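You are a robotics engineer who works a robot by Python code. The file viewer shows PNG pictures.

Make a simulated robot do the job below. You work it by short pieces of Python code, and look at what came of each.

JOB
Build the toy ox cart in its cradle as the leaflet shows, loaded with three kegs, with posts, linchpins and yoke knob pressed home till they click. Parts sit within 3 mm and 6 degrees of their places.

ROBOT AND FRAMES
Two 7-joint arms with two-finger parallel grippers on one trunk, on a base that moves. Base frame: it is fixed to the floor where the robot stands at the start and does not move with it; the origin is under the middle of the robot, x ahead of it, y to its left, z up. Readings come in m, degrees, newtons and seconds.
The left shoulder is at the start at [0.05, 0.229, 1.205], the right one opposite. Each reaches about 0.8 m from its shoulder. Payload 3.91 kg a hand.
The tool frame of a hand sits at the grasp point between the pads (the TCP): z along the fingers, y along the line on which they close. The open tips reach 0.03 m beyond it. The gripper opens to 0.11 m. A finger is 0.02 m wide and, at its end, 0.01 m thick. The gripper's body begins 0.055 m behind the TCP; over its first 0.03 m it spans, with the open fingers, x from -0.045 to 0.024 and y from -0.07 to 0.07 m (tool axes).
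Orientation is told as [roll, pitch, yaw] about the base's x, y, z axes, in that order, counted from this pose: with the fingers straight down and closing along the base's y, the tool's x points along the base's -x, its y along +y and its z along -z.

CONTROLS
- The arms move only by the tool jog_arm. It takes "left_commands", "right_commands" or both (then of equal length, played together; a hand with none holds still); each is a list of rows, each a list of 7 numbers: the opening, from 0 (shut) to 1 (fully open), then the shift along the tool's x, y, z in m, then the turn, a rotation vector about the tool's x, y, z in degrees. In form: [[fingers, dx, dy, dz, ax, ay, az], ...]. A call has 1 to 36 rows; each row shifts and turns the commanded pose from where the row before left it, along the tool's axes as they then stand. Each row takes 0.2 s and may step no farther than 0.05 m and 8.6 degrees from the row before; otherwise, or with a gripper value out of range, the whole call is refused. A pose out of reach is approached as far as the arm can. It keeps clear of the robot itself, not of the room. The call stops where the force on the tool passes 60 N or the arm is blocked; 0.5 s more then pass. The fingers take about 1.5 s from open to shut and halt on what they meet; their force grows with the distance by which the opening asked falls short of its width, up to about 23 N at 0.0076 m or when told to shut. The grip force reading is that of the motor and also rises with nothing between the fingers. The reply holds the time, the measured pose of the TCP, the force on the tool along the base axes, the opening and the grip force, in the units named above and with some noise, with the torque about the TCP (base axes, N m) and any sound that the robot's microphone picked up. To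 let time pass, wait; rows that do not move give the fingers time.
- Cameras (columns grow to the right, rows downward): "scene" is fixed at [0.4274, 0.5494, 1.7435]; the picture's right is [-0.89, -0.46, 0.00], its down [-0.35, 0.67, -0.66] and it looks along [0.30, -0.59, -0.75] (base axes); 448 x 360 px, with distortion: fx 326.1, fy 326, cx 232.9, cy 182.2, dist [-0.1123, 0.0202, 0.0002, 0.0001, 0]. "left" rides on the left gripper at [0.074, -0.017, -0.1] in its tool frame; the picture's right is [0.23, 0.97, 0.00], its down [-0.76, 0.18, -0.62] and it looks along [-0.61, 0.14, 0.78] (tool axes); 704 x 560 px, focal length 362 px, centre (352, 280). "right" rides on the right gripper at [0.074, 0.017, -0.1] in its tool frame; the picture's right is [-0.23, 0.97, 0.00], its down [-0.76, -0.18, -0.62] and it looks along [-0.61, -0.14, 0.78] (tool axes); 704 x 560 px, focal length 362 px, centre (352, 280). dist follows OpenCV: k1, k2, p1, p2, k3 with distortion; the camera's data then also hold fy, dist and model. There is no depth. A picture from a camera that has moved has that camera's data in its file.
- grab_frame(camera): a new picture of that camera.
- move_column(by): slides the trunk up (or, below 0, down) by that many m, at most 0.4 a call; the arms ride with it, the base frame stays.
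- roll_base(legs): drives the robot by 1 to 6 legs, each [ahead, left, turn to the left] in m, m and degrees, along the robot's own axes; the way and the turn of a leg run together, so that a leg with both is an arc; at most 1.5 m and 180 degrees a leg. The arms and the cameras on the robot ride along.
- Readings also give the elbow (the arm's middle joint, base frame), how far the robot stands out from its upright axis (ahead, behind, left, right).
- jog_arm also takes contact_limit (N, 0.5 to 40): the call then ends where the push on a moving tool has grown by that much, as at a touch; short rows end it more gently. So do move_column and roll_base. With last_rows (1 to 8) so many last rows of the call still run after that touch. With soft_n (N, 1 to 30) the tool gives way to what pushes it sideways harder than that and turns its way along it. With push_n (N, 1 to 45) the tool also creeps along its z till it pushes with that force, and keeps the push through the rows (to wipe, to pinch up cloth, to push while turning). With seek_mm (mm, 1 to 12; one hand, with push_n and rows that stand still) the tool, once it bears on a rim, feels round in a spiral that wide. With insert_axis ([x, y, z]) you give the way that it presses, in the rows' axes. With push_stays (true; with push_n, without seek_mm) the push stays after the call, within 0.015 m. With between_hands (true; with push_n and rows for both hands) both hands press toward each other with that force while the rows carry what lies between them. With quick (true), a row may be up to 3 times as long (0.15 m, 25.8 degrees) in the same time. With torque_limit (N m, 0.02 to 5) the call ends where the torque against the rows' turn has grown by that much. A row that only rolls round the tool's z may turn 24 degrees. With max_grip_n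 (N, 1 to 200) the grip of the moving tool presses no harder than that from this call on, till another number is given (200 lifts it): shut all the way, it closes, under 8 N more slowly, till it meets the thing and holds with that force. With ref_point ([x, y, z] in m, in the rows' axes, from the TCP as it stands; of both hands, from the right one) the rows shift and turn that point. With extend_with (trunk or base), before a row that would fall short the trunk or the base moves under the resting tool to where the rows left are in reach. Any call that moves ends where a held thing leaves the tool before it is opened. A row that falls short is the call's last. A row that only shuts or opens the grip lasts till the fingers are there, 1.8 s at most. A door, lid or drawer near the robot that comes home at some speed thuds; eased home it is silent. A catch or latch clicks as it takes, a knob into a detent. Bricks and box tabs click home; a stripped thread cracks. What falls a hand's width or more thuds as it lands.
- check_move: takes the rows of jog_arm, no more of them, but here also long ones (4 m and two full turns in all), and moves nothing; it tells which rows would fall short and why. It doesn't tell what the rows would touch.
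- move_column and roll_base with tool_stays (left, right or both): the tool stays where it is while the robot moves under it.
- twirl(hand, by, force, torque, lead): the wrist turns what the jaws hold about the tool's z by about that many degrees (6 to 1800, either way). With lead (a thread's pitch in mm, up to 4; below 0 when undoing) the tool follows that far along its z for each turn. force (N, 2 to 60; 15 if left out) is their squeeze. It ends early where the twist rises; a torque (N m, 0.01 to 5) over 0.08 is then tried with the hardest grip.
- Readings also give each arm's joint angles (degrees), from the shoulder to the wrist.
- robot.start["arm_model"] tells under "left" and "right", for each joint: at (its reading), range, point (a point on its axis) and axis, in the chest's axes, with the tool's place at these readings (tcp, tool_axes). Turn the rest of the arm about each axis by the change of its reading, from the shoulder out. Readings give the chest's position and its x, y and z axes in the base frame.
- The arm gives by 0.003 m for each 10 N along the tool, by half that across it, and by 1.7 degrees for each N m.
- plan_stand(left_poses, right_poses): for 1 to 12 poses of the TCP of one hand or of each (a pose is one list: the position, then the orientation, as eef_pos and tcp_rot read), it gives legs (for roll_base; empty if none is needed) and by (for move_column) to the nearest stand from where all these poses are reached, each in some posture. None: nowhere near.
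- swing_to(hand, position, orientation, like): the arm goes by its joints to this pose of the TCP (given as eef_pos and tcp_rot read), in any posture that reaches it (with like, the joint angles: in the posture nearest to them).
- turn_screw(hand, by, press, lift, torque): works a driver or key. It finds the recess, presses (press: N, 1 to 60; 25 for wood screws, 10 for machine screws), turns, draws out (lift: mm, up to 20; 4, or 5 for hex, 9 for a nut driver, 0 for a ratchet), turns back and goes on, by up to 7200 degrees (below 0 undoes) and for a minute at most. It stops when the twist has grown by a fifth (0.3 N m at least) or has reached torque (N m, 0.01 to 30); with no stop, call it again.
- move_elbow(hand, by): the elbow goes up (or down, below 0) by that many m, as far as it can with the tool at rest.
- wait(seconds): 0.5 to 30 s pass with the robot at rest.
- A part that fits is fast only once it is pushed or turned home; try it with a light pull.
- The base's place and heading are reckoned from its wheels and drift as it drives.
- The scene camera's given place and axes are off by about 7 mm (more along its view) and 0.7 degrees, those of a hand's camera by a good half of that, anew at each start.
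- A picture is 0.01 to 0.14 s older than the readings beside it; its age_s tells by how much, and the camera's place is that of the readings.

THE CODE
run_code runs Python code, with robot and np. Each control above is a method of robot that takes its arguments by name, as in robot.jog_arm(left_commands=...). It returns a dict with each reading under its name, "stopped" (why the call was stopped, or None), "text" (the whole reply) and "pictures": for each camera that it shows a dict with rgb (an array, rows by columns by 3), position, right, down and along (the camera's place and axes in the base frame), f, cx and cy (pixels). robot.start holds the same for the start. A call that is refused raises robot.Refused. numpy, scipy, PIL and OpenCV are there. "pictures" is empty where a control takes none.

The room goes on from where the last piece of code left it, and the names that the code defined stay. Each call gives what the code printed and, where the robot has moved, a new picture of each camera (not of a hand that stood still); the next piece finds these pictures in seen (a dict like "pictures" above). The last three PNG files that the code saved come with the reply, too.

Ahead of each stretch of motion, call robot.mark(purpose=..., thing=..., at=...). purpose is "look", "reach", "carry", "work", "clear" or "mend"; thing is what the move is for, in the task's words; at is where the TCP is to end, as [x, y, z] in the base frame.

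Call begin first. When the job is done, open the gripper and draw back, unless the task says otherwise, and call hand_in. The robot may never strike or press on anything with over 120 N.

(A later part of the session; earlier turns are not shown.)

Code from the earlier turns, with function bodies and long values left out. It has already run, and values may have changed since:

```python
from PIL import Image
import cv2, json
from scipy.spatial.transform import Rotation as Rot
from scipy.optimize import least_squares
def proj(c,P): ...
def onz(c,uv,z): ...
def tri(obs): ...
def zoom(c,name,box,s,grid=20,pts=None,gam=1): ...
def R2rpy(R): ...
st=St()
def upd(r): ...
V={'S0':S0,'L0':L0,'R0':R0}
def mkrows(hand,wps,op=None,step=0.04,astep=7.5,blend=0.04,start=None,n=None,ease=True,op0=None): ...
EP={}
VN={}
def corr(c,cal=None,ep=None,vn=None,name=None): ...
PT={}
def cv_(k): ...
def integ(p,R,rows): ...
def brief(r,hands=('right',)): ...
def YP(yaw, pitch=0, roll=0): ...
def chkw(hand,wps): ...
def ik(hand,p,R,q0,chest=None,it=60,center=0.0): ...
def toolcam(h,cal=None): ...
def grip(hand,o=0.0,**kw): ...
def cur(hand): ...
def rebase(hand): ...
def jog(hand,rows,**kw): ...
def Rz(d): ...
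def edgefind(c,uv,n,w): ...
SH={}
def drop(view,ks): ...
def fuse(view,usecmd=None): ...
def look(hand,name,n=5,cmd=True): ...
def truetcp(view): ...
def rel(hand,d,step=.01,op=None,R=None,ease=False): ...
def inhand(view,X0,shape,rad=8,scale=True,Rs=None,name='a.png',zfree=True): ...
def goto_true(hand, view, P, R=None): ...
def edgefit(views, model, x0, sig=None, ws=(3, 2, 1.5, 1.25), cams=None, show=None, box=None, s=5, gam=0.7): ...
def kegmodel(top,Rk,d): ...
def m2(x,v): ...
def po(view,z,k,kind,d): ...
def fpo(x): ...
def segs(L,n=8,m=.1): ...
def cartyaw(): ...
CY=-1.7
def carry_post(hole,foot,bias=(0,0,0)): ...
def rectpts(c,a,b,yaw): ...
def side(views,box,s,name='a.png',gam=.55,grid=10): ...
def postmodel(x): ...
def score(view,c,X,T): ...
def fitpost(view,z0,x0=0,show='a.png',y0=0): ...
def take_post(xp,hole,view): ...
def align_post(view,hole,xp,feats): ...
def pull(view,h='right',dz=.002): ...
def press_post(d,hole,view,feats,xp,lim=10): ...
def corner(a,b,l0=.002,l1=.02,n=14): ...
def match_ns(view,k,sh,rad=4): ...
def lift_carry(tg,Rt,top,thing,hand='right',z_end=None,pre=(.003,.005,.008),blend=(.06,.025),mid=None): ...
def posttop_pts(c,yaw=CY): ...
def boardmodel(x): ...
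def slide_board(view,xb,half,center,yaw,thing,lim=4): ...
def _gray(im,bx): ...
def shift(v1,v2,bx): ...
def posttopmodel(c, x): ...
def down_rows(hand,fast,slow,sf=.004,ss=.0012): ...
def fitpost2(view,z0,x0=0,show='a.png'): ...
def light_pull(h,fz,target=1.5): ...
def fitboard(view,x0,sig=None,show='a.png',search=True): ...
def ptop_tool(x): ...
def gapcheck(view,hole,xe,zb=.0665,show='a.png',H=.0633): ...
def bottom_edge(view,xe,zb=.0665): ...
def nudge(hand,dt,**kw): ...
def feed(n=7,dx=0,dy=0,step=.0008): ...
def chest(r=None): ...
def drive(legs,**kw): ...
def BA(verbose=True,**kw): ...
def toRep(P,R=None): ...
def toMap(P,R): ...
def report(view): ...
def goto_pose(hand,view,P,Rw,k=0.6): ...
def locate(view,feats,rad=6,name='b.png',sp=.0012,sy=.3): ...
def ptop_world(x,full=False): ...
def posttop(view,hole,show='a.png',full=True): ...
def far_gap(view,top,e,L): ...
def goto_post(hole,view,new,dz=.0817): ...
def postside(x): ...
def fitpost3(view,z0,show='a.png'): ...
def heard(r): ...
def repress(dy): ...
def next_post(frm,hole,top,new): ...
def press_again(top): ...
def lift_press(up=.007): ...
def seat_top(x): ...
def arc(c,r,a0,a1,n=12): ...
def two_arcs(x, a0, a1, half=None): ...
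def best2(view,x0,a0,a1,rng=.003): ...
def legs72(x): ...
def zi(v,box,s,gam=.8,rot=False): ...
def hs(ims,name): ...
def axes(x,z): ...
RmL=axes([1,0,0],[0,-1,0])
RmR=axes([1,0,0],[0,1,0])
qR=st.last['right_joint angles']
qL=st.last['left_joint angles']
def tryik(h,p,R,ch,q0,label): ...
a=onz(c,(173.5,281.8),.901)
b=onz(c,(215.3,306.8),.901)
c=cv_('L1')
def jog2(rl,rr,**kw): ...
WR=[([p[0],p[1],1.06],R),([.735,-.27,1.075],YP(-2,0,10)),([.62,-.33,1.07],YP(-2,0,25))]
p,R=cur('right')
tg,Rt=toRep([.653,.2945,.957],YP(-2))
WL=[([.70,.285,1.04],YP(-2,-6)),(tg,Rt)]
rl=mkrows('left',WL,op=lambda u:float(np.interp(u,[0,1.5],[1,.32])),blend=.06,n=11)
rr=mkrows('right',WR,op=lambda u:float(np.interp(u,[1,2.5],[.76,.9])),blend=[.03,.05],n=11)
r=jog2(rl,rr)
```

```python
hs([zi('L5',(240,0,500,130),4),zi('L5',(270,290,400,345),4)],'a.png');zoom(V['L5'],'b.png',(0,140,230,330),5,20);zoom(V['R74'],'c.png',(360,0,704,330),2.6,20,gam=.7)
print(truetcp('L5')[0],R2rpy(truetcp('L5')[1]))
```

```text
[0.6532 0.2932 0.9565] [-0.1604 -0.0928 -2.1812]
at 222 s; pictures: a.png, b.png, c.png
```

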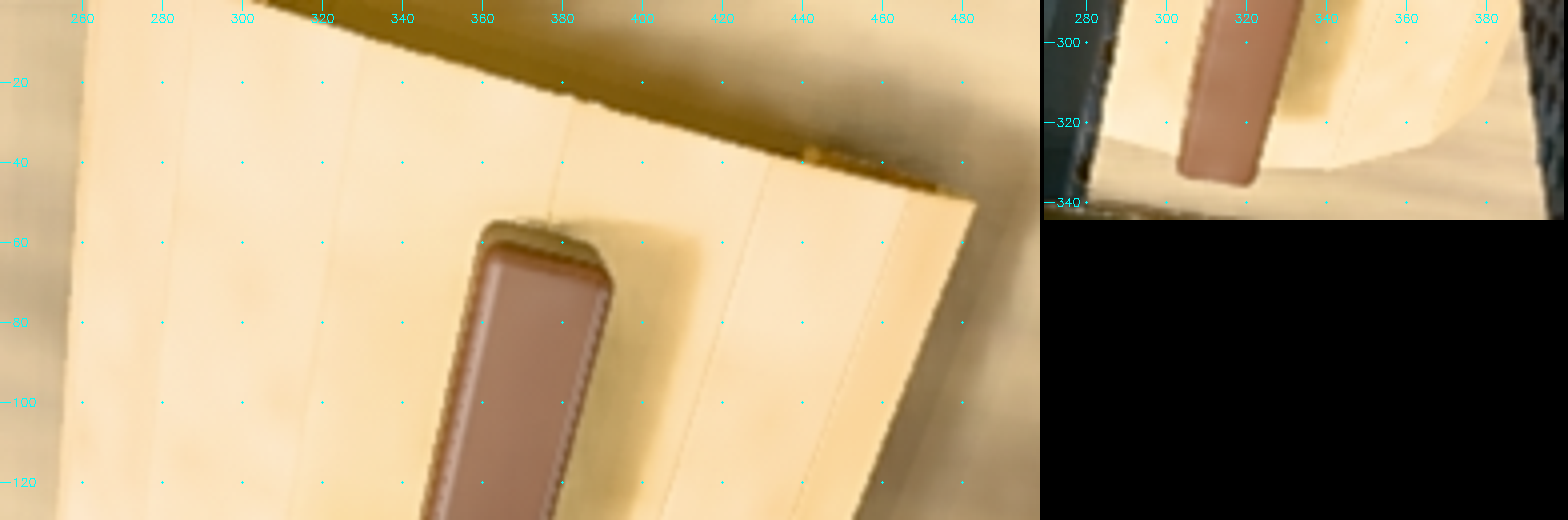

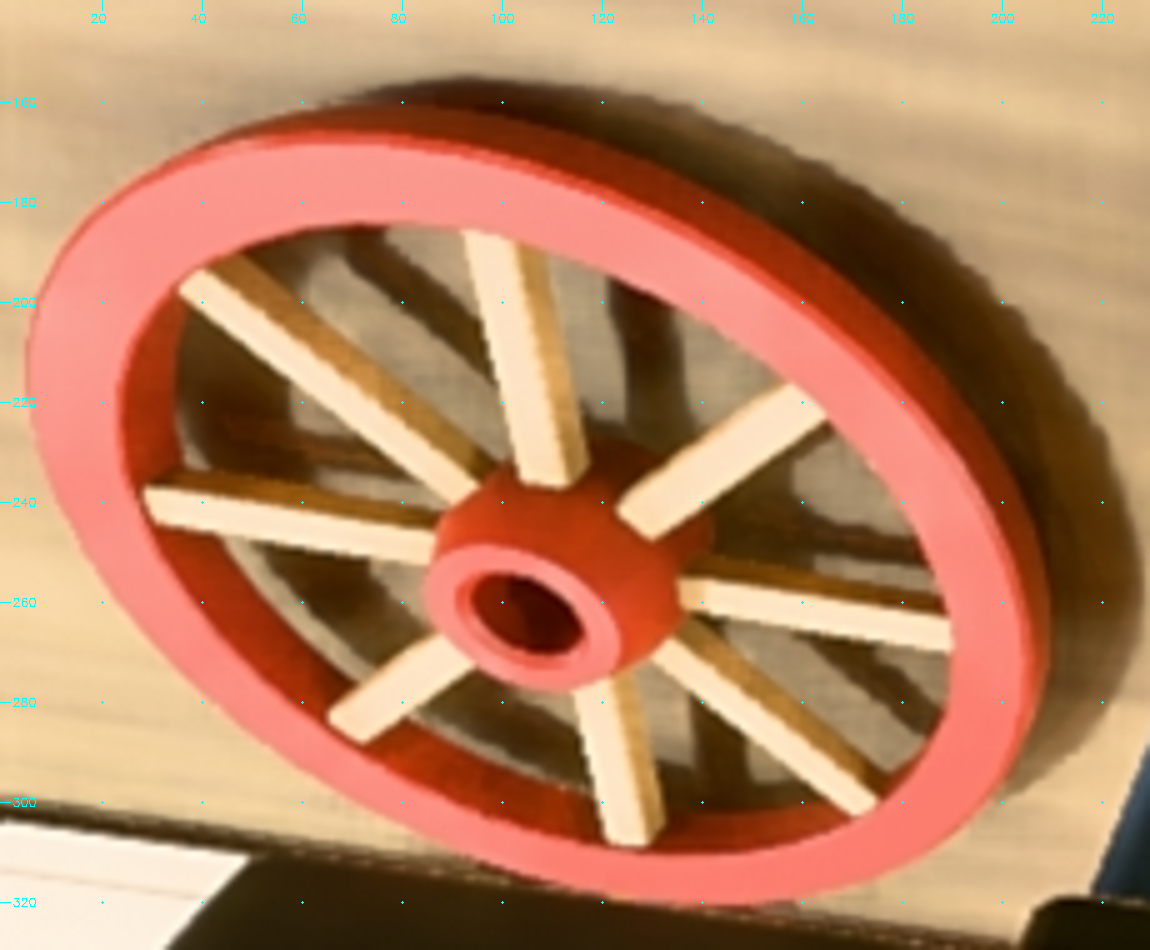

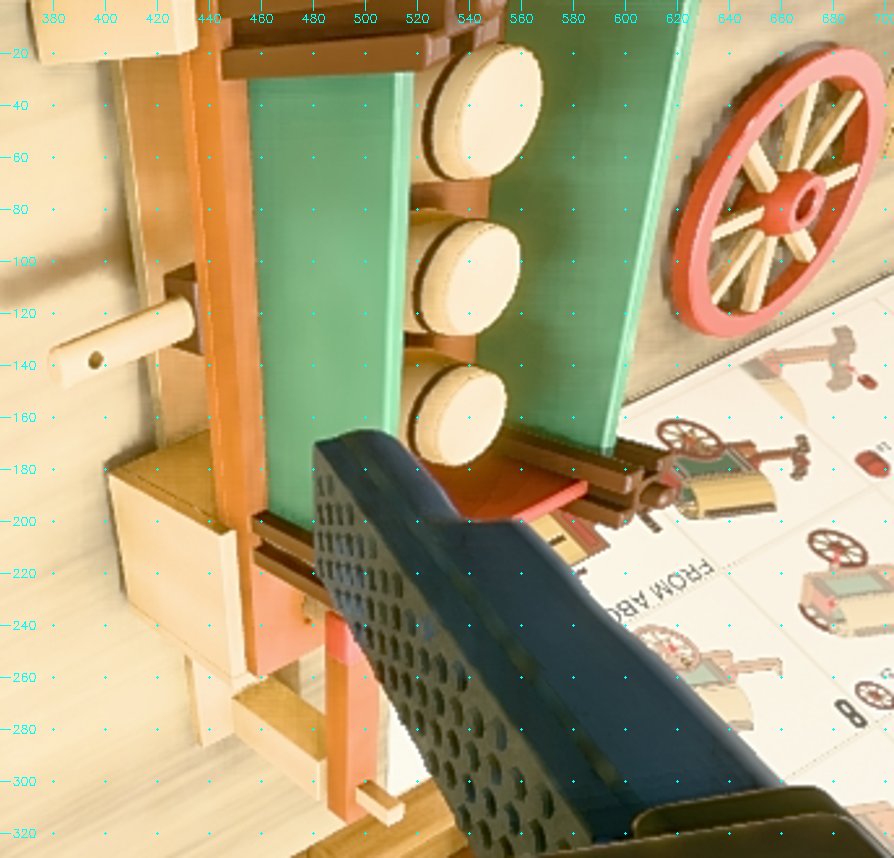

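```python
def roof_local(g,which):
    a,b,zr,Ls,zc,y1,z1,y2,z2,y3,z3=g;L=[]
    P=[(0,zc),(y1,z1),(y2,z2),(y3,z3)]
    def end(s,i,side): return [[s*Ls,side*P[i][0],P[i][1]],[s*Ls,side*P[i+1][0],P[i+1][1]]]
    def lng(i,side,x0,x1): return [[x0,side*P[i][0],P[i][1]],[x1,side*P[i][0],P[i][1]]]
    if which=='L5':
        L=[end(-1,0,1),end(-1,1,1),end(-1,2,1),end(-1,0,-1),end(1,1,1),end(1,2,1),[[Ls,.008,zc+(z1-zc)*.008/y1],[Ls,y1,z1]],lng(3,1,-.08,.0),lng(3,-1,-.07,.0),lng(1,1,-.08,-.02),lng(2,1,-.08,-.02),lng(1,-1,-.08,-.02),lng(2,-1,-.07,-.02),
           [[-a,b,zr-.0005],[a,b,zr-.0005]],[[a,-b,zr-.0005],[a,b,zr-.0005]],[[-a,-b,zc+(z1-zc)*b/y1],[a*.8,-b,zc+(z1-zc)*b/y1]],[[-a,-b,zr-.0003],[-a,b,zr-.0003]]]
    if which=='L1':
        L=[end(1,0,-1),end(1,1,-1),end(1,2,-1),[[0,b,zr-.0005],[a,b,zr-.0005]],[[0,-b,zc+(z1-zc)*b/y1],[a,-b,zc+(z1-zc)*b/y1]],[[a,-b,zr-.0005],[a,b,zr-.0005]],end(-1,2,-1)]
    return segs([np.array(l,float) for l in L],8,.15)
def roof_map(x,v):
    X,T=roof_local(x[3:],v);R=Rz(x[2]);return X@R.T+[x[0],x[1],.854],T@R.T
c=cv_('L5')
for uv,z in (((382,25),.888),((432,39),.885),((466,47),.876),((483,50),.864),((341,332),.885),((367,325),.876),((361,62),.901),((392,68),.901),((303,334),.901),((323,336),.901)): print(uv,onz(c,uv,z))
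print(Rz(90).round(2))
```

```text
(382, 25) [0.5857 0.2943 0.888 ]
(432, 39) [0.5866 0.3151 0.885 ]
(466, 47) [0.5871 0.3319 0.876 ]
(483, 50) [0.5874 0.3433 0.864 ]
(341, 332) [0.7591 0.3076 0.885 ]
(367, 325) [0.7581 0.3259 0.876 ]
(361, 62) [0.5975 0.2883 0.901 ]
(392, 68) [0.5973 0.3001 0.901 ]
(303, 334) [0.7484 0.282  0.901 ]
(323, 336) [0.7479 0.2946 0.901 ]
[[ 0. -1.  0.]
 [ 1.  0.  0.]
 [ 0.  0.  1.]]
at 222 s; pictures: none, as the robot has not moved
```

```python
print(tri([(cv_('L5'),(313,335)),(cv_('L1'),(653,235))]) if 0 else '')
def tri2(obs):
    A=np.zeros((3,3));b=np.zeros(3)
    for v,uv in obs:
        c=cv_(v);o=np.array(c['position']);d=onz(c,uv,.8)-o;d/=np.linalg.norm(d);M=np.eye(3)-np.outer(d,d);A+=M;b+=M@o
    P=np.linalg.solve(A,b);return P,[np.round(proj(cv_(v),P)-uv,1) for v,uv in obs]
print(tri2([('L5',(323,336)),('L1',(657,237.5))]));print(tri2([('L5',(303,334)),('L1',(650.5,234))]))
for uv,z in (((382,25),.900),((432,39),.897),((466,47),.886),((483,50),.870),((341,332),.897),((367,325),.886),((361,62),.913),((392,68),.913),((303,334),.913),((323,336),.913)): print(uv,onz(c,uv,z))
```

```text
(array([0.7337, 0.2935, 0.9142]), [array([0.1, 0.2]), array([-0. , -0.1])])
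(array([0.7317, 0.2815, 0.9149]), [array([-0.5, -1.9]), array([0.3, 0.8])])
(382, 25) [0.5851 0.2934 0.9   ]
(432, 39) [0.586  0.3127 0.897 ]
(466, 47) [0.5866 0.3291 0.886 ]
(483, 50) [0.5871 0.3414 0.87  ]
(341, 332) [0.7465 0.3057 0.897 ]
(367, 325) [0.7482 0.3235 0.886 ]
(361, 62) [0.596  0.2877 0.913 ]
(392, 68) [0.5958 0.2986 0.913 ]
(303, 334) [0.7353 0.282  0.913 ]
(323, 336) [0.7348 0.2935 0.913 ]
at 222 s; pictures: none, as the robot has not moved
```

```python
x0=np.array([.665,.2905,-2.0, .069,.006,.060,.080,.0465,.0195,.043,.036,.032,.048,.017])
sg=[.002,.002,.5, .002,.0005,.0007,.002,.002,.002,.002,.002,.003,.002,.004]
xr,sd=edgefit(['L5','L1'],roof_map,x0,sg,ws=(4,3,2,1.5,1.25),show='a.png',gam=1.3);print((xr*1e3).round(1),(sd*1e3).round(1))
```

```text
[  665.    290.3 -2481.9    68.5     5.7    61.1    80.2    47.4    19.5    43.     35.2    34.4    48.1    15.8] [ 0.2  0.1 85.6  0.1  0.1  0.3  0.1  0.9  0.4  0.5  0.5  0.7  0.5  1.7]
at 222 s; pictures: a.png
```

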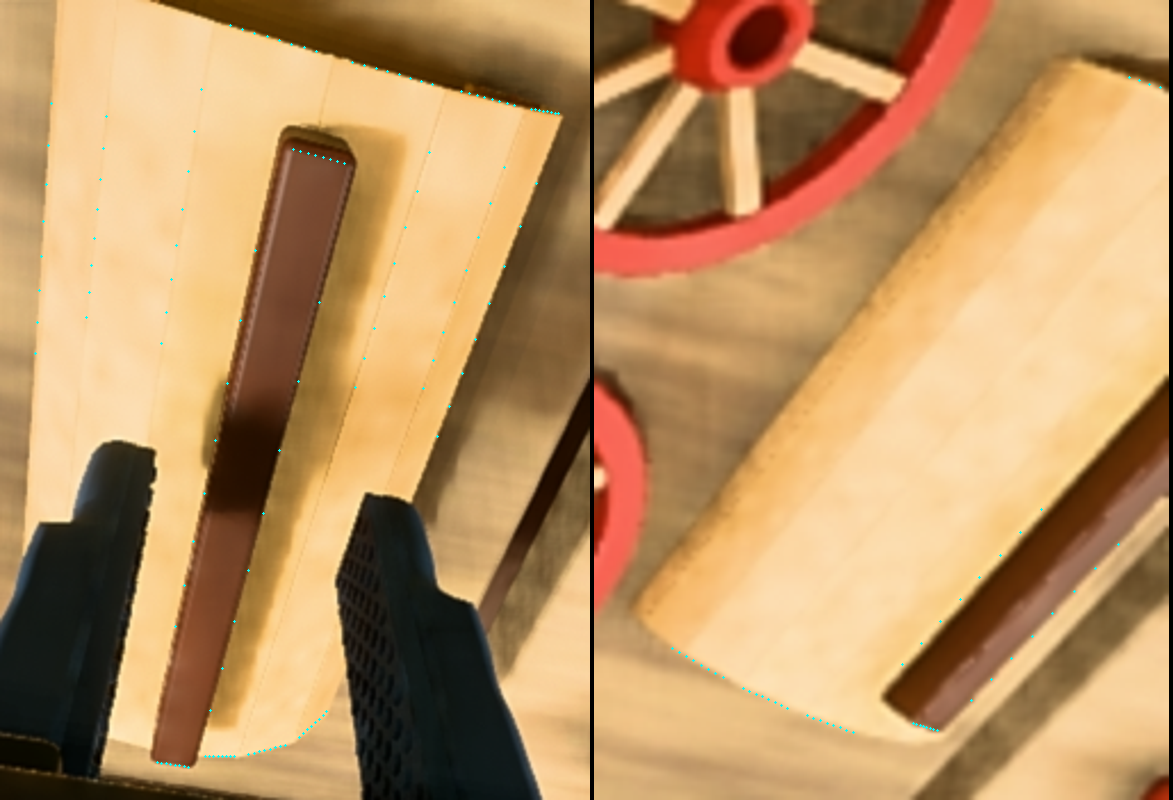

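```python
robot.mark(purpose='reach',thing='roof',at=[0.6547,0.292,0.933])
r=jog('left',[[.26,0,-.002,.013,0,0,.3],[.2,0,-.0004,.009,0,0,0],[.2,0,0,0,0,0,0],[0,0,0,0,0,0,0]],max_grip_n=200);brief(r,['left']);look('left','L6')
tl=toolcam('left')
def roof_tool(x,v='L6'):
    g=xr[3:];a,b,zr,Ls,zc,y1,z1,y2,z2,y3,z3=g
    P=[(0,zc),(y1,z1),(y2,z2),(y3,z3)]
    def end(s,i,side): return [[s*Ls,side*P[i][0],P[i][1]],[s*Ls,side*P[i+1][0],P[i+1][1]]]
    def lng(i,side,x0,x1): return [[x0,side*P[i][0],P[i][1]],[x1,side*P[i][0],P[i][1]]]
    L=[end(-1,0,1),end(-1,1,1),end(-1,2,1),end(-1,0,-1),lng(3,1,-.08,.0),lng(3,-1,-.07,.0),lng(1,1,-.08,-.035),lng(2,1,-.08,-.03),lng(1,-1,-.08,-.035),lng(2,-1,-.07,-.03),[[-a,b,zr-.0005],[-.03,b,zr-.0005]],[[-a,-b,zr-.0003],[-a,b,zr-.0003]]]
    X,T=segs([np.array(l,float) for l in L],8,.15);R=Rot.from_rotvec(x[3:6]).as_matrix()@np.diag([-1,1,-1.]);return X@R.T+x[:3],T@R.T
xi,sd=edgefit(['L6'],roof_tool,[-.012,0,.0805,0,0,0],[.002,.001,.001,.01,.01,.01],ws=(4,3,2,1.5,1.25),cams={'L6':tl},show='a.png',gam=1.3);print((xi[:3]*1e3).round(2),np.degrees(xi[3:]).round(2),(sd*1e3).round(2))
```

```text
t=223.7 stopped=None err=[-0.2 -1.6  0.4] [-0.2 -0.2  0.1]
 left p=[0.6549, 0.2906, 0.9333] rot=[-0.1, -0.1, -2.0] F=[0.1, -0.2, 1.1] T=[-0.03, 0.03, 0.0] w=0.0112 g=22.8 q=[89.0, 94.0, -105.0, 116.1, -97.1, 75.5, -159.3]
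 | left_mean force: [0.13, -0.31, 0.26]
 | right_mean force: [0.28, -0.25, -0.08]
 | left joints allow a turn about the tool's z of: [10.0, -330.0] chest [0.3339, -0.1537, 1.205]
[-12.12   0.02  80.86] [-0.21 -0.05  0.21] [0.21 0.12 0.34 2.05 4.38 1.96]
at 224 s; pictures: scene, left, a.png
```

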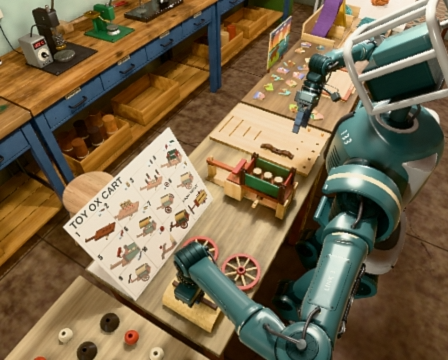

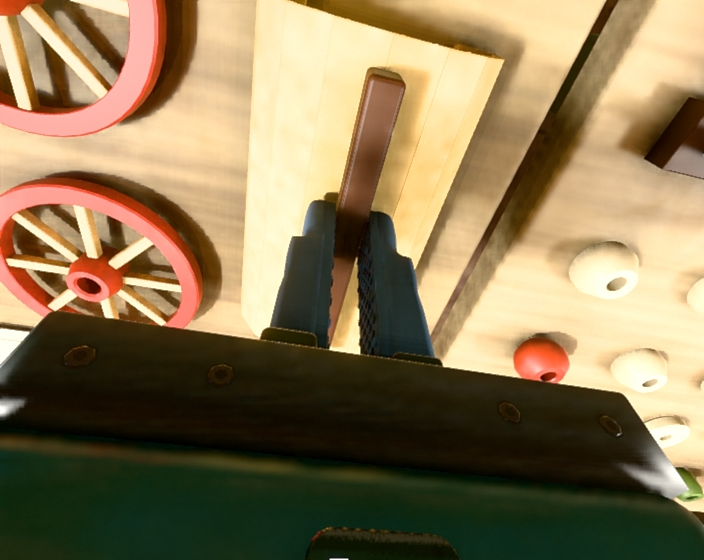

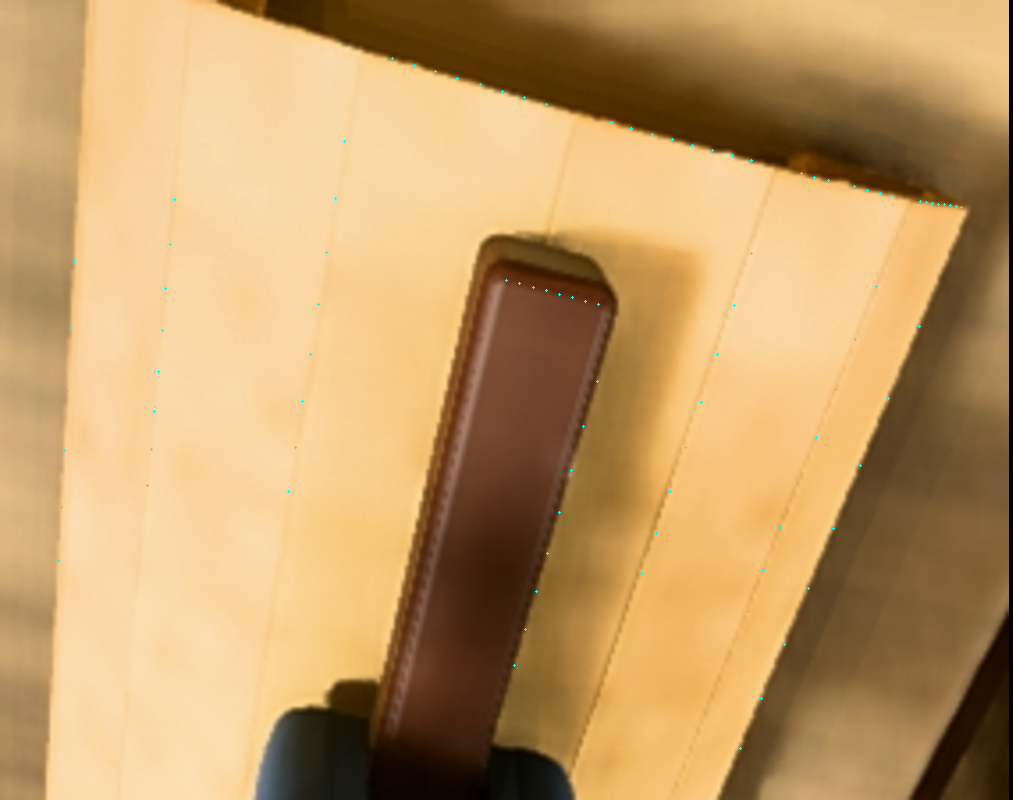

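```python
CC=np.mean([PT[k] for k in ('hRL','hRR','hFL','hFR')],0);print(CC)
Rw=YP(CY);P=np.r_[CC[:2],1.0125]-Rw@[-.0121,0,.0805];tg,Rt=toRep(P,Rw);print(tg)
p,R=cur('left');rows=[[0,*map(float,R.T@[0,0,z]),0,0,0] for z in (.004,.01)];s=integ(p,R,rows)
W=[([p[0],p[1],1.125],R),([tg[0],tg[1],1.125],Rt),(tg,Rt)];chkw('left',W)
rl=rows+mkrows('left',W,blend=[.12,.025],start=s);print(len(rl))
rr=mkrows('right',[([.595,-.33,1.07],YP(-2,0,27))],op=.28,n=6)
robot.mark(purpose='carry',thing='roof',at=[tg[0],tg[1],1.08])
r=jog2(rl,rr);brief(r,['left','right']);print(heard(r));look('left','L7');look('right','R75');
```

```text
[ 0.6489 -0.1398  0.9364]
[ 0.6395 -0.1383  1.093 ]
every row is in reach
19
left rebased (array([ 0.0145,  0.4293, -0.1208]), array([-0.0895, -0.0306, -0.5333]))
right rebased (array([ 0.0147, -0.0014,  0.0018]), array([-0.9931,  0.1892, -0.1628]))
t=224.9 stopped=None err=[14.7 -1.4  1.8] [-1.   0.2 -0.2]
 left p=[0.6547, 0.2921, 0.971] rot=[-0.1, -0.1, -1.9] F=[0.1, 0.2, -0.4] T=[0.0, -0.02, -0.02] w=0.0113 g=23.3 q=[92.2, 95.7, -100.2, 117.8, -93.9, 82.9, -159.9]
 right p=[0.6109, -0.3307, 1.0707] rot=[26.0, 0.1, -2.2] F=[0.5, 1.3, -0.4] T=[0.0, 0.05, 0.04] w=0.0307 g=0.1 q=[99.9, 77.8, -89.7, 143.7, -70.9, 70.0, -112.7]
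 | right hand out of reach, approached as far as the arm can: row 3 (row 3: joint 4 at its end (1 is at the shoulder); short by 0.005 m and 0.0 degrees)
 | left joints allow a turn about the tool's z of: [10.0, -330.0]
 | right joints allow a turn about the tool's z of: [280.0, -60.0] chest [0.3333, -0.1537, 1.2024]
at 225 s; pictures: scene, right, left
```

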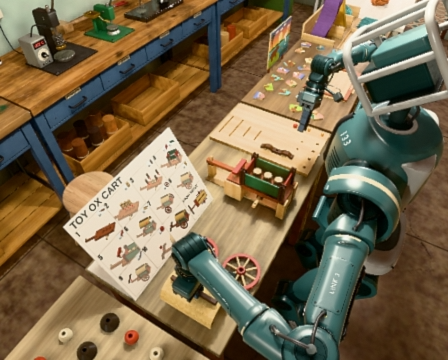

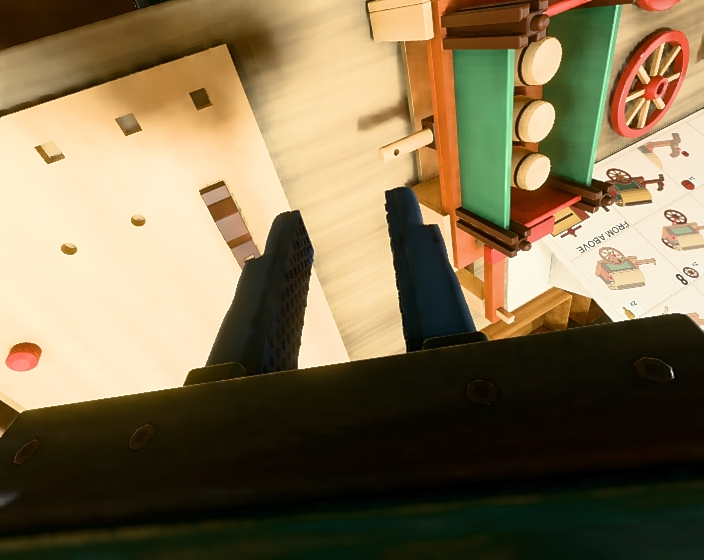

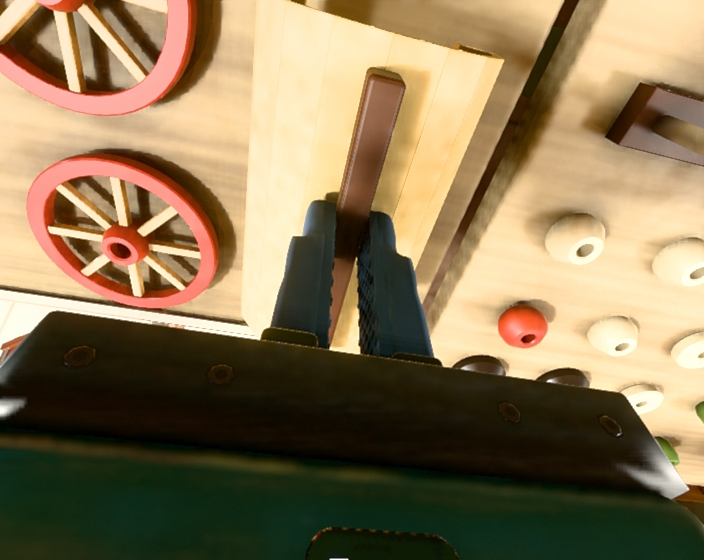

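```python
p,R=cur('left');W=[([p[0],p[1]-.02,1.125],R),([tg[0],tg[1],1.125],Rt),(tg,Rt)]
rl=mkrows('left',W,blend=[.12,.025]);print(len(rl))
robot.mark(purpose='carry',thing='roof',at=[tg[0],tg[1],1.08])
r=jog('left',rl);brief(r,['left','right']);print(heard(r));look('left','L8');look('right','R76',cmd=False);zoom(V['R76'],'a.png',(420,0,620,280),4,20,gam=.7)
```

```text
16
t=228.5 stopped=None err=[-1.2  0.6 -1. ] [0.1 0.2 0.2]
 left p=[0.6388, -0.1374, 1.0916] rot=[0.1, 0.1, -1.4] F=[0.0, 0.6, 1.6] T=[0.08, 0.0, -0.01] w=0.0113 g=22.6 q=[109.5, 19.3, -92.8, 119.4, -72.0, 84.5, -83.0]
 right p=[0.6109, -0.3305, 1.0708] rot=[26.0, 0.1, -2.0] F=[-0.4, -0.1, 0.5] T=[0.03, 0.04, -0.01] w=0.0307 g=0.1 q=[99.4, 77.8, -90.1, 143.8, -71.6, 69.6, -112.8]
 | left joints allow a turn about the tool's z of: [90.0, -310.0] chest [0.3347, -0.1527, 1.2057]
at 228 s; pictures: scene, left, a.png
```

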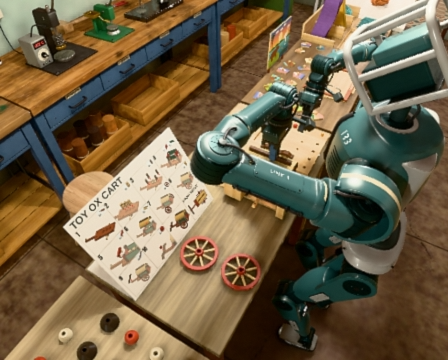

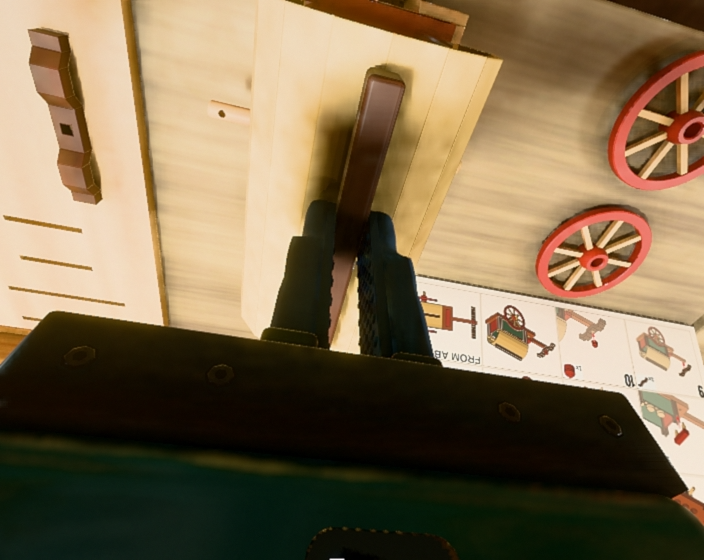

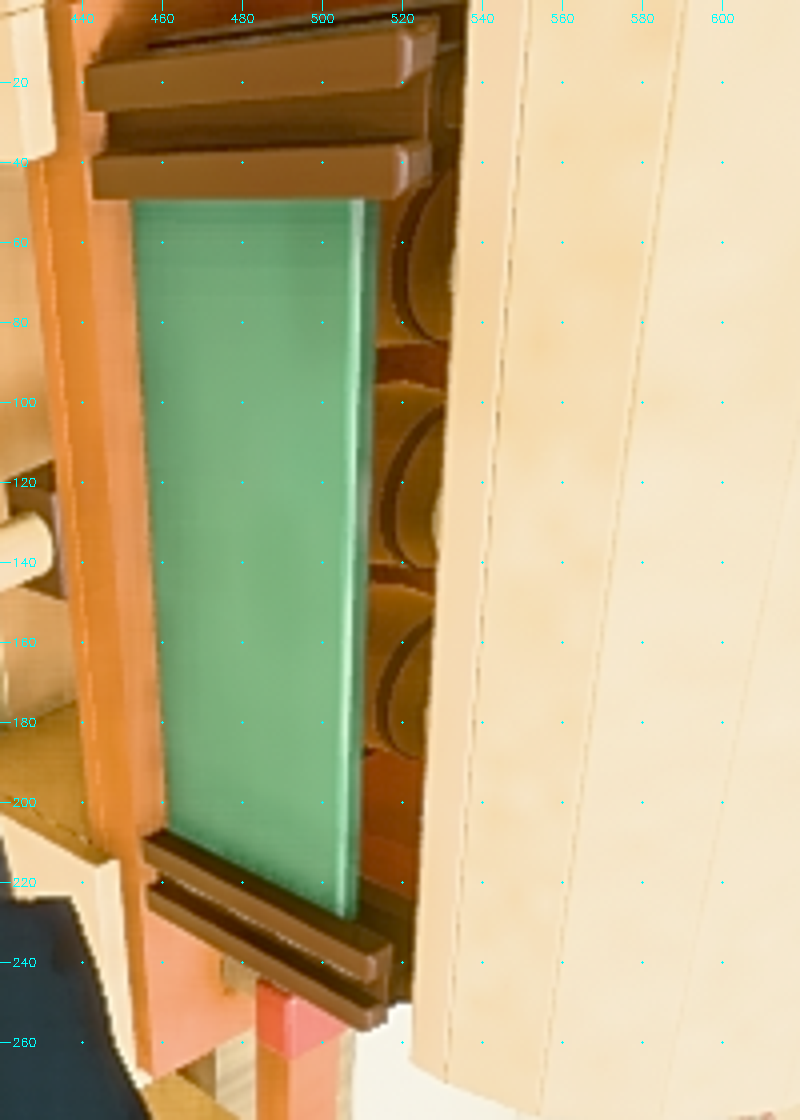

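```python
print(list(SH.keys()))
locate('L8','axR yh',rad=8,name='b.png')
zoom(V['L8'],'a.png',(190,0,520,190),4,20,gam=.7,pts=[proj(cv_('L8'),PT[k]) for k in ('axR','axL','bRL','bRR')])
xi2,sd=edgefit(['L8'],roof_tool,xi,[.002,.001,.001,.01,.01,.01],ws=(2,1.5,1.25),cams={'L8':tl});print((xi2[:3]*1e3).round(2),np.degrees(xi2[3:]).round(2))
```

```text
['k1', 'k2', 'k3', 'hRL', 'hRR', 'hFL', 'hFR', 'sL', 'sR', 'axL', 'axR', 'yh', 'pin1', 'pin2', 'knob', 'kg1', 'kg2', 'kg3', 'bRR', 'bRL', 'hRRp']
L8 true(map) [ 0.6371 -0.1363  1.0921] [ 0.18  0.13 -1.23] | cam [-1.5 -2.6 -0.1] [-0.08  0.07 -0.23] | read [-1.  -2.3 -0.5] [-0.08 -0.03 -0.37] | cmd [-0.3 -3.2  0.9] [-0.18 -0.13 -0.47]
   px residuals {'axR': [0.0, 0.0], 'yh': [0.1, -0.0]}
[-12.26  -0.31  81.23] [ 0.14 -0.04  0.18]
at 228 s; pictures: b.png, a.png
```

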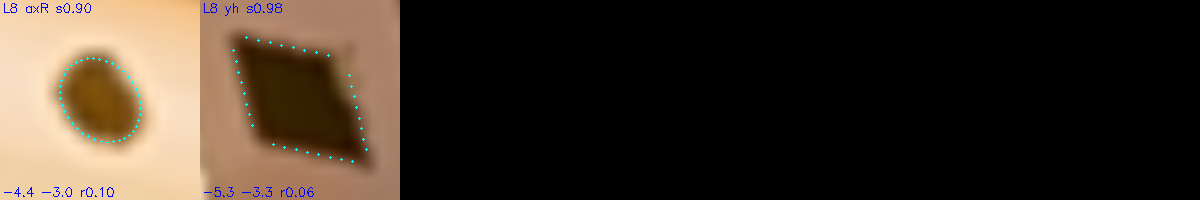

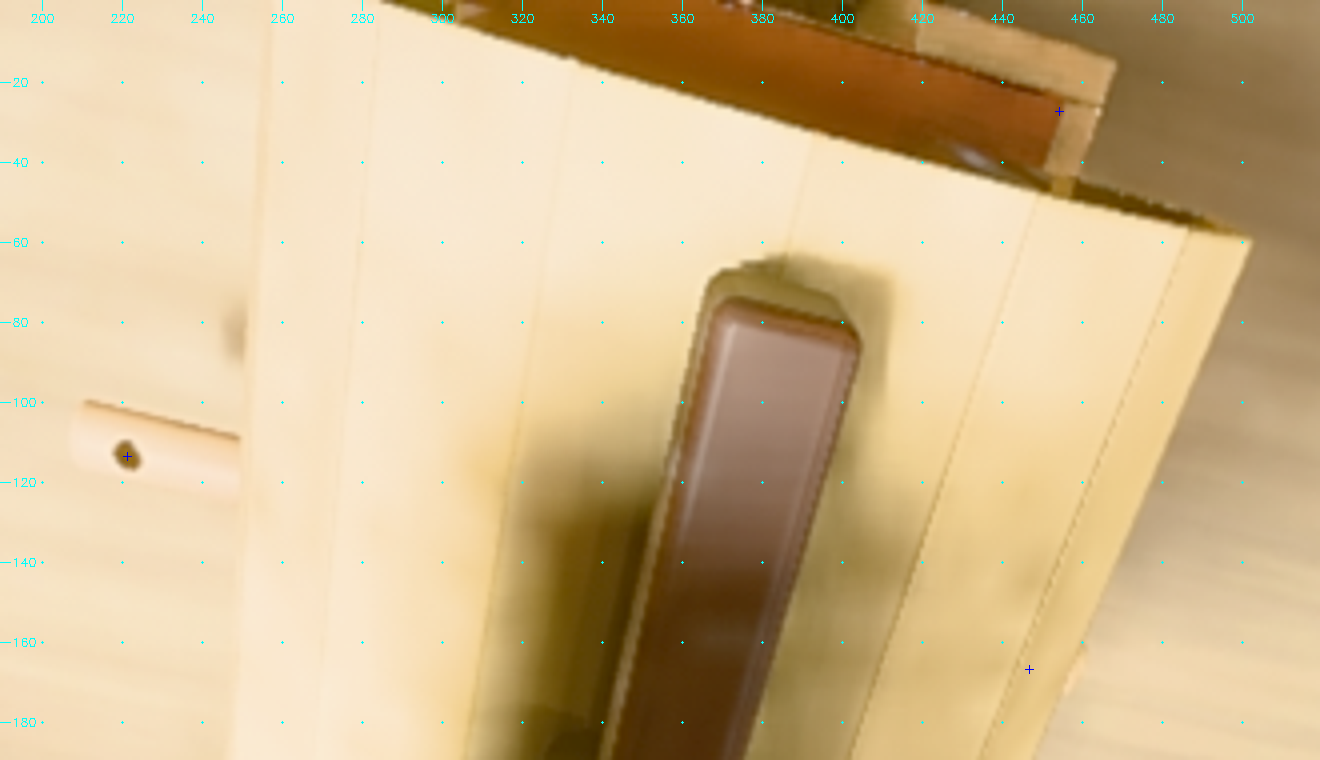

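```python
Rc=Rz(CY)
def c2m(L): return [np.array(l,float)@Rc.T+CC for l in L]
bl=(PT['bRL']-CC)@Rc;br=(PT['bRR']-CC)@Rc;bf=(PT['bFR']-CC)@Rc;print(bl,br,bf,(PT['axR']-CC)@Rc,(PT['axL']-CC)@Rc)
def cart_edges(v):
    if v[0]=='L':
        X,T=segs(c2m([[[bl[0],.008,0],[bl[0],.05,0]],[[bl[0],.051,0],[bl[0]+.011,.051,0]]]),10,.1)
        a,b=SH['axR'];return np.vstack([X,a+PT['axR']]),np.vstack([T,b])
    L=[]
    for px in (-.0678,.0678):
        L+=[[[px-.009,-.05,.004],[px-.009,-.05,.058]],[[px+.009,-.05,.004],[px+.009,-.05,.058]]]
    L+=[[[-.0678-.009,-.05,0],[-.0678-.003,-.05,0]],[[-.0678+.003,-.05,0],[-.0678+.009,-.05,0]]]
    X,T=segs(c2m(L),8,.1);a,b=SH['axR'];X=[X,a+PT['axR']];T=[T,b]
    for px in (-.0678,.0678):
        for sx in (-1,1):
            a,b=segs(c2m([[[px+sx*.0061-.002,-.041-.0032,.0628],[px+sx*.0061+.002,-.041-.0032,.0628]]]),5,.1);X.append(a);T.append(b)
    return np.vstack(X),np.vstack(T)
def showfit(v,c,Xs,box,s,name,gam=.7):
    zoom(V[v],name,box,s,0,gam=gam);im=np.array(Image.open(name))
    for X,col in Xs:
        for p in proj(c,X): cv2.circle(im,(int((p[0]-box[0]+.5)*s),int((p[1]-box[1]+.5)*s)),1,col,-1)
    Image.fromarray(im).save(name)
def roof_edges(v):
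    a,b,zr,Ls,zc,y1,z1,y2,z2,y3,z3=xr[3:];P=[(0,zc),(y1,z1),(y2,z2),(y3,z3)]
    def end(s,i,side): return [[s*Ls,side*P[i][0],P[i][1]],[s*Ls,side*P[i+1][0],P[i+1][1]]]
    def lng(i,side,x0,x1): return [[x0,side*P[i][0],P[i][1]],[x1,side*P[i][0],P[i][1]]]
    L=[end(1,0,-1),end(1,1,-1),end(1,2,-1),lng(3,-1,-.07,.08),lng(2,-1,-.07,.08),lng(1,-1,-.07,.08)]
    return segs([np.array(l,float) for l in L],10,.1)
locate('R76','axR yh',rad=8,name='b.png')
p8,R8=truetcp('L8');Rr=R8@Rot.from_rotvec(xi2[3:6]).as_matrix()@np.diag([-1,1,-1.]);pr=p8+R8@xi2[:3];print('roof',(pr-CC)@Rc*1e3,np.degrees(Rot.from_matrix(Rc.T@Rr).as_rotvec()))
showfit('R76',cv_('R76'),[(cart_edges('R')[0],(0,255,255)),(roof_edges('R')[0]@Rr.T+pr,(0,0,255))],(370,0,650,300),3.4,'a.png')
```

```text
[-0.0849  0.0506  0.    ] [-0.0849 -0.051   0.    ] [ 0.1239 -0.0505  0.    ] [-0.     -0.0856 -0.0184] [-0.0002  0.0854 -0.0184]
R76 true(map) [ 0.6064 -0.3332  1.0771] [25.91 -0.   -1.8 ] | cam [-0.2  0.9 -5.2] [ 0.07  0.14 -0.54] | read [ 1.2  1.6 -6.3] [ 0.09  0.1  -0.39]
   px residuals {'axR': [0.3, -0.5], 'yh': [-0.3, 4.3]}
roof [ 0.1498  3.2294 74.4388] [0.0446 0.0939 0.2914]
at 228 s; pictures: b.png, a.png
```

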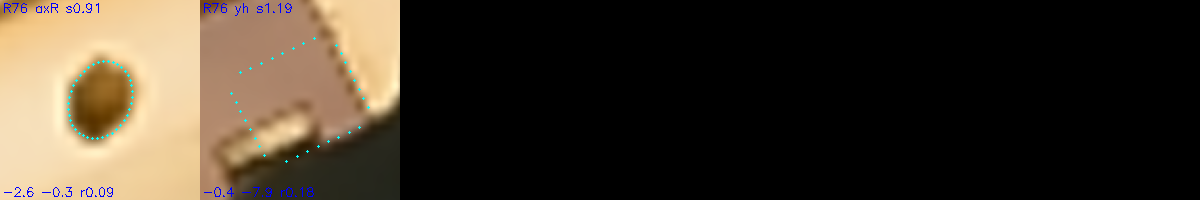

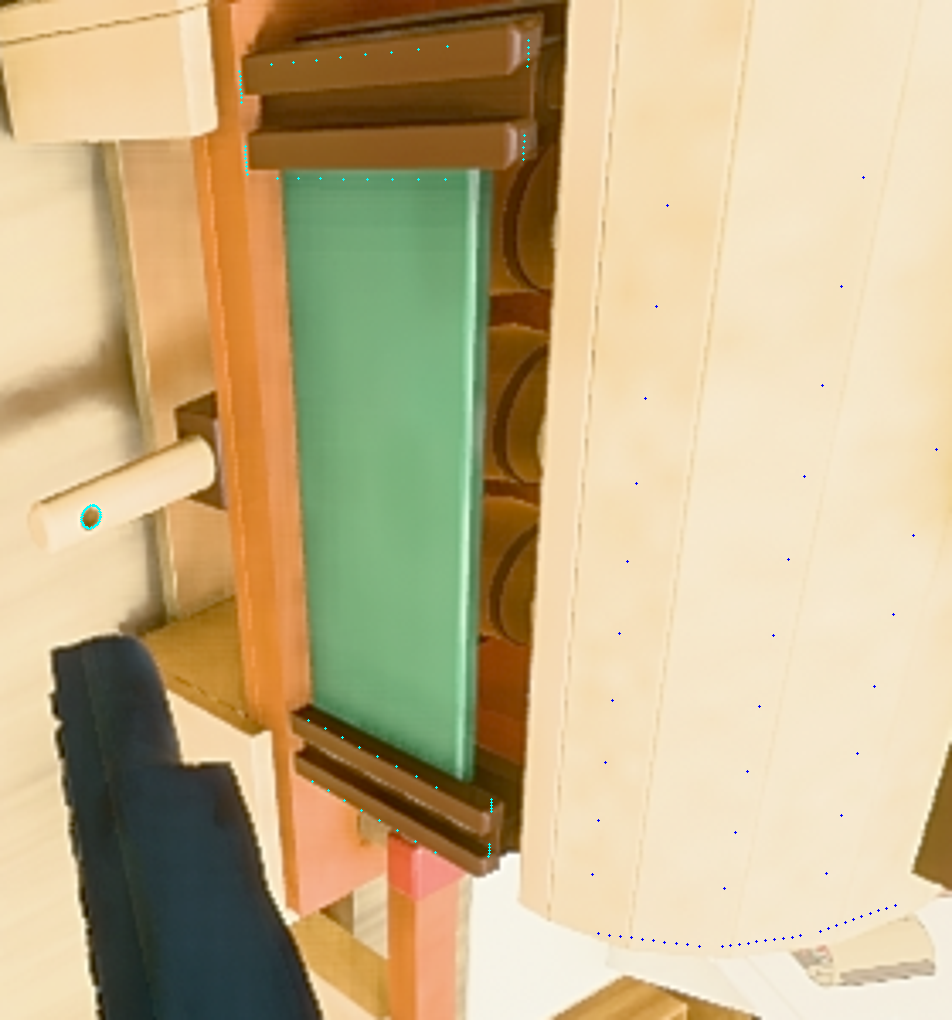

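```python
def camfit(v,model,sg,ws=(4,3,2,1.5,1.25),x0=None):
    c=V[v];X,T=model;x=np.zeros(6) if x0 is None else np.array(x0);sg=np.array(sg)
    for w in ws:
        cc=corr(c,ep=EP.get(c['ep']),vn=x);uv=proj(cc,X);t=proj(cc,X+T*1e-4)-uv;t/=np.linalg.norm(t,axis=1)[:,None];n=np.c_[t[:,1],-t[:,0]]
        e,m=edgefind(c,uv,n,w);ok=(uv>1).all(1)&(uv[:,0]<702);q=uv+e[:,None]*n;wt=np.minimum(m/np.median(m),1)*ok
        def f(x):
            r=((proj(corr(c,ep=EP.get(c['ep']),vn=x),X)-q)*n).sum(1)*wt/.4;r=np.sign(r)*np.sqrt(np.log1p(r*r))*.6;return np.r_[r,x/sg]
        x=least_squares(f,x,x_scale=sg).x
    VN[v]=x;report(v);return x
SG=[.0015,.0015,.0007,np.radians(.15),np.radians(.15),np.radians(.3)]
VN.pop('R76');locate('R76','axR',rad=8,name='b.png')
camfit('R76',cart_edges('R'),SG,x0=VN['R76'])
camfit('L8',cart_edges('L'),SG,x0=VN['L8'])
p8,R8=truetcp('L8');Rr=R8@Rot.from_rotvec(xi2[3:6]).as_matrix()@np.diag([-1,1,-1.]);pr=p8+R8@xi2[:3];print('roof',(pr-CC)@Rc*1e3,np.degrees(Rot.from_matrix(Rc.T@Rr).as_rotvec()))
showfit('R76',cv_('R76'),[(cart_edges('R')[0],(0,255,255)),(roof_edges('R')[0]@Rr.T+pr,(0,0,255))],(370,0,704,300),3.4,'a.png')
showfit('L8',cv_('L8'),[(cart_edges('L')[0],(0,255,255))],(190,0,520,190),4,'b.png')
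```

```text
R76 true(map) [ 0.6078 -0.3303  1.0717] [26.04  0.09 -2.22] | cam [-1.5 -2.   0.2] [-0.07  0.06 -0.12] | read [-0.2 -1.3 -0.9] [-0.04  0.02  0.03]
   px residuals {'axR': [0.1, 0.0]}
R76 true(map) [ 0.608  -0.3303  1.0713] [26.06  0.06 -2.15] | cam [-1.8 -1.9  0.6] [-0.08  0.09 -0.19] | read [-0.4 -1.3 -0.5] [-0.05  0.04 -0.05]
L8 true(map) [ 0.6377 -0.1366  1.0919] [ 0.22  0.11 -1.49] | cam [-2.1 -2.2  0.1] [-0.11  0.09  0.03] | read [-1.6 -2.  -0.3] [-0.12 -0.   -0.11] | cmd [-0.8 -2.8  1.1] [-0.22 -0.1  -0.21]
roof [ 0.7506  2.8961 74.2662] [0.0792 0.0718 0.0329]
at 228 s; pictures: a.png, b.png
```

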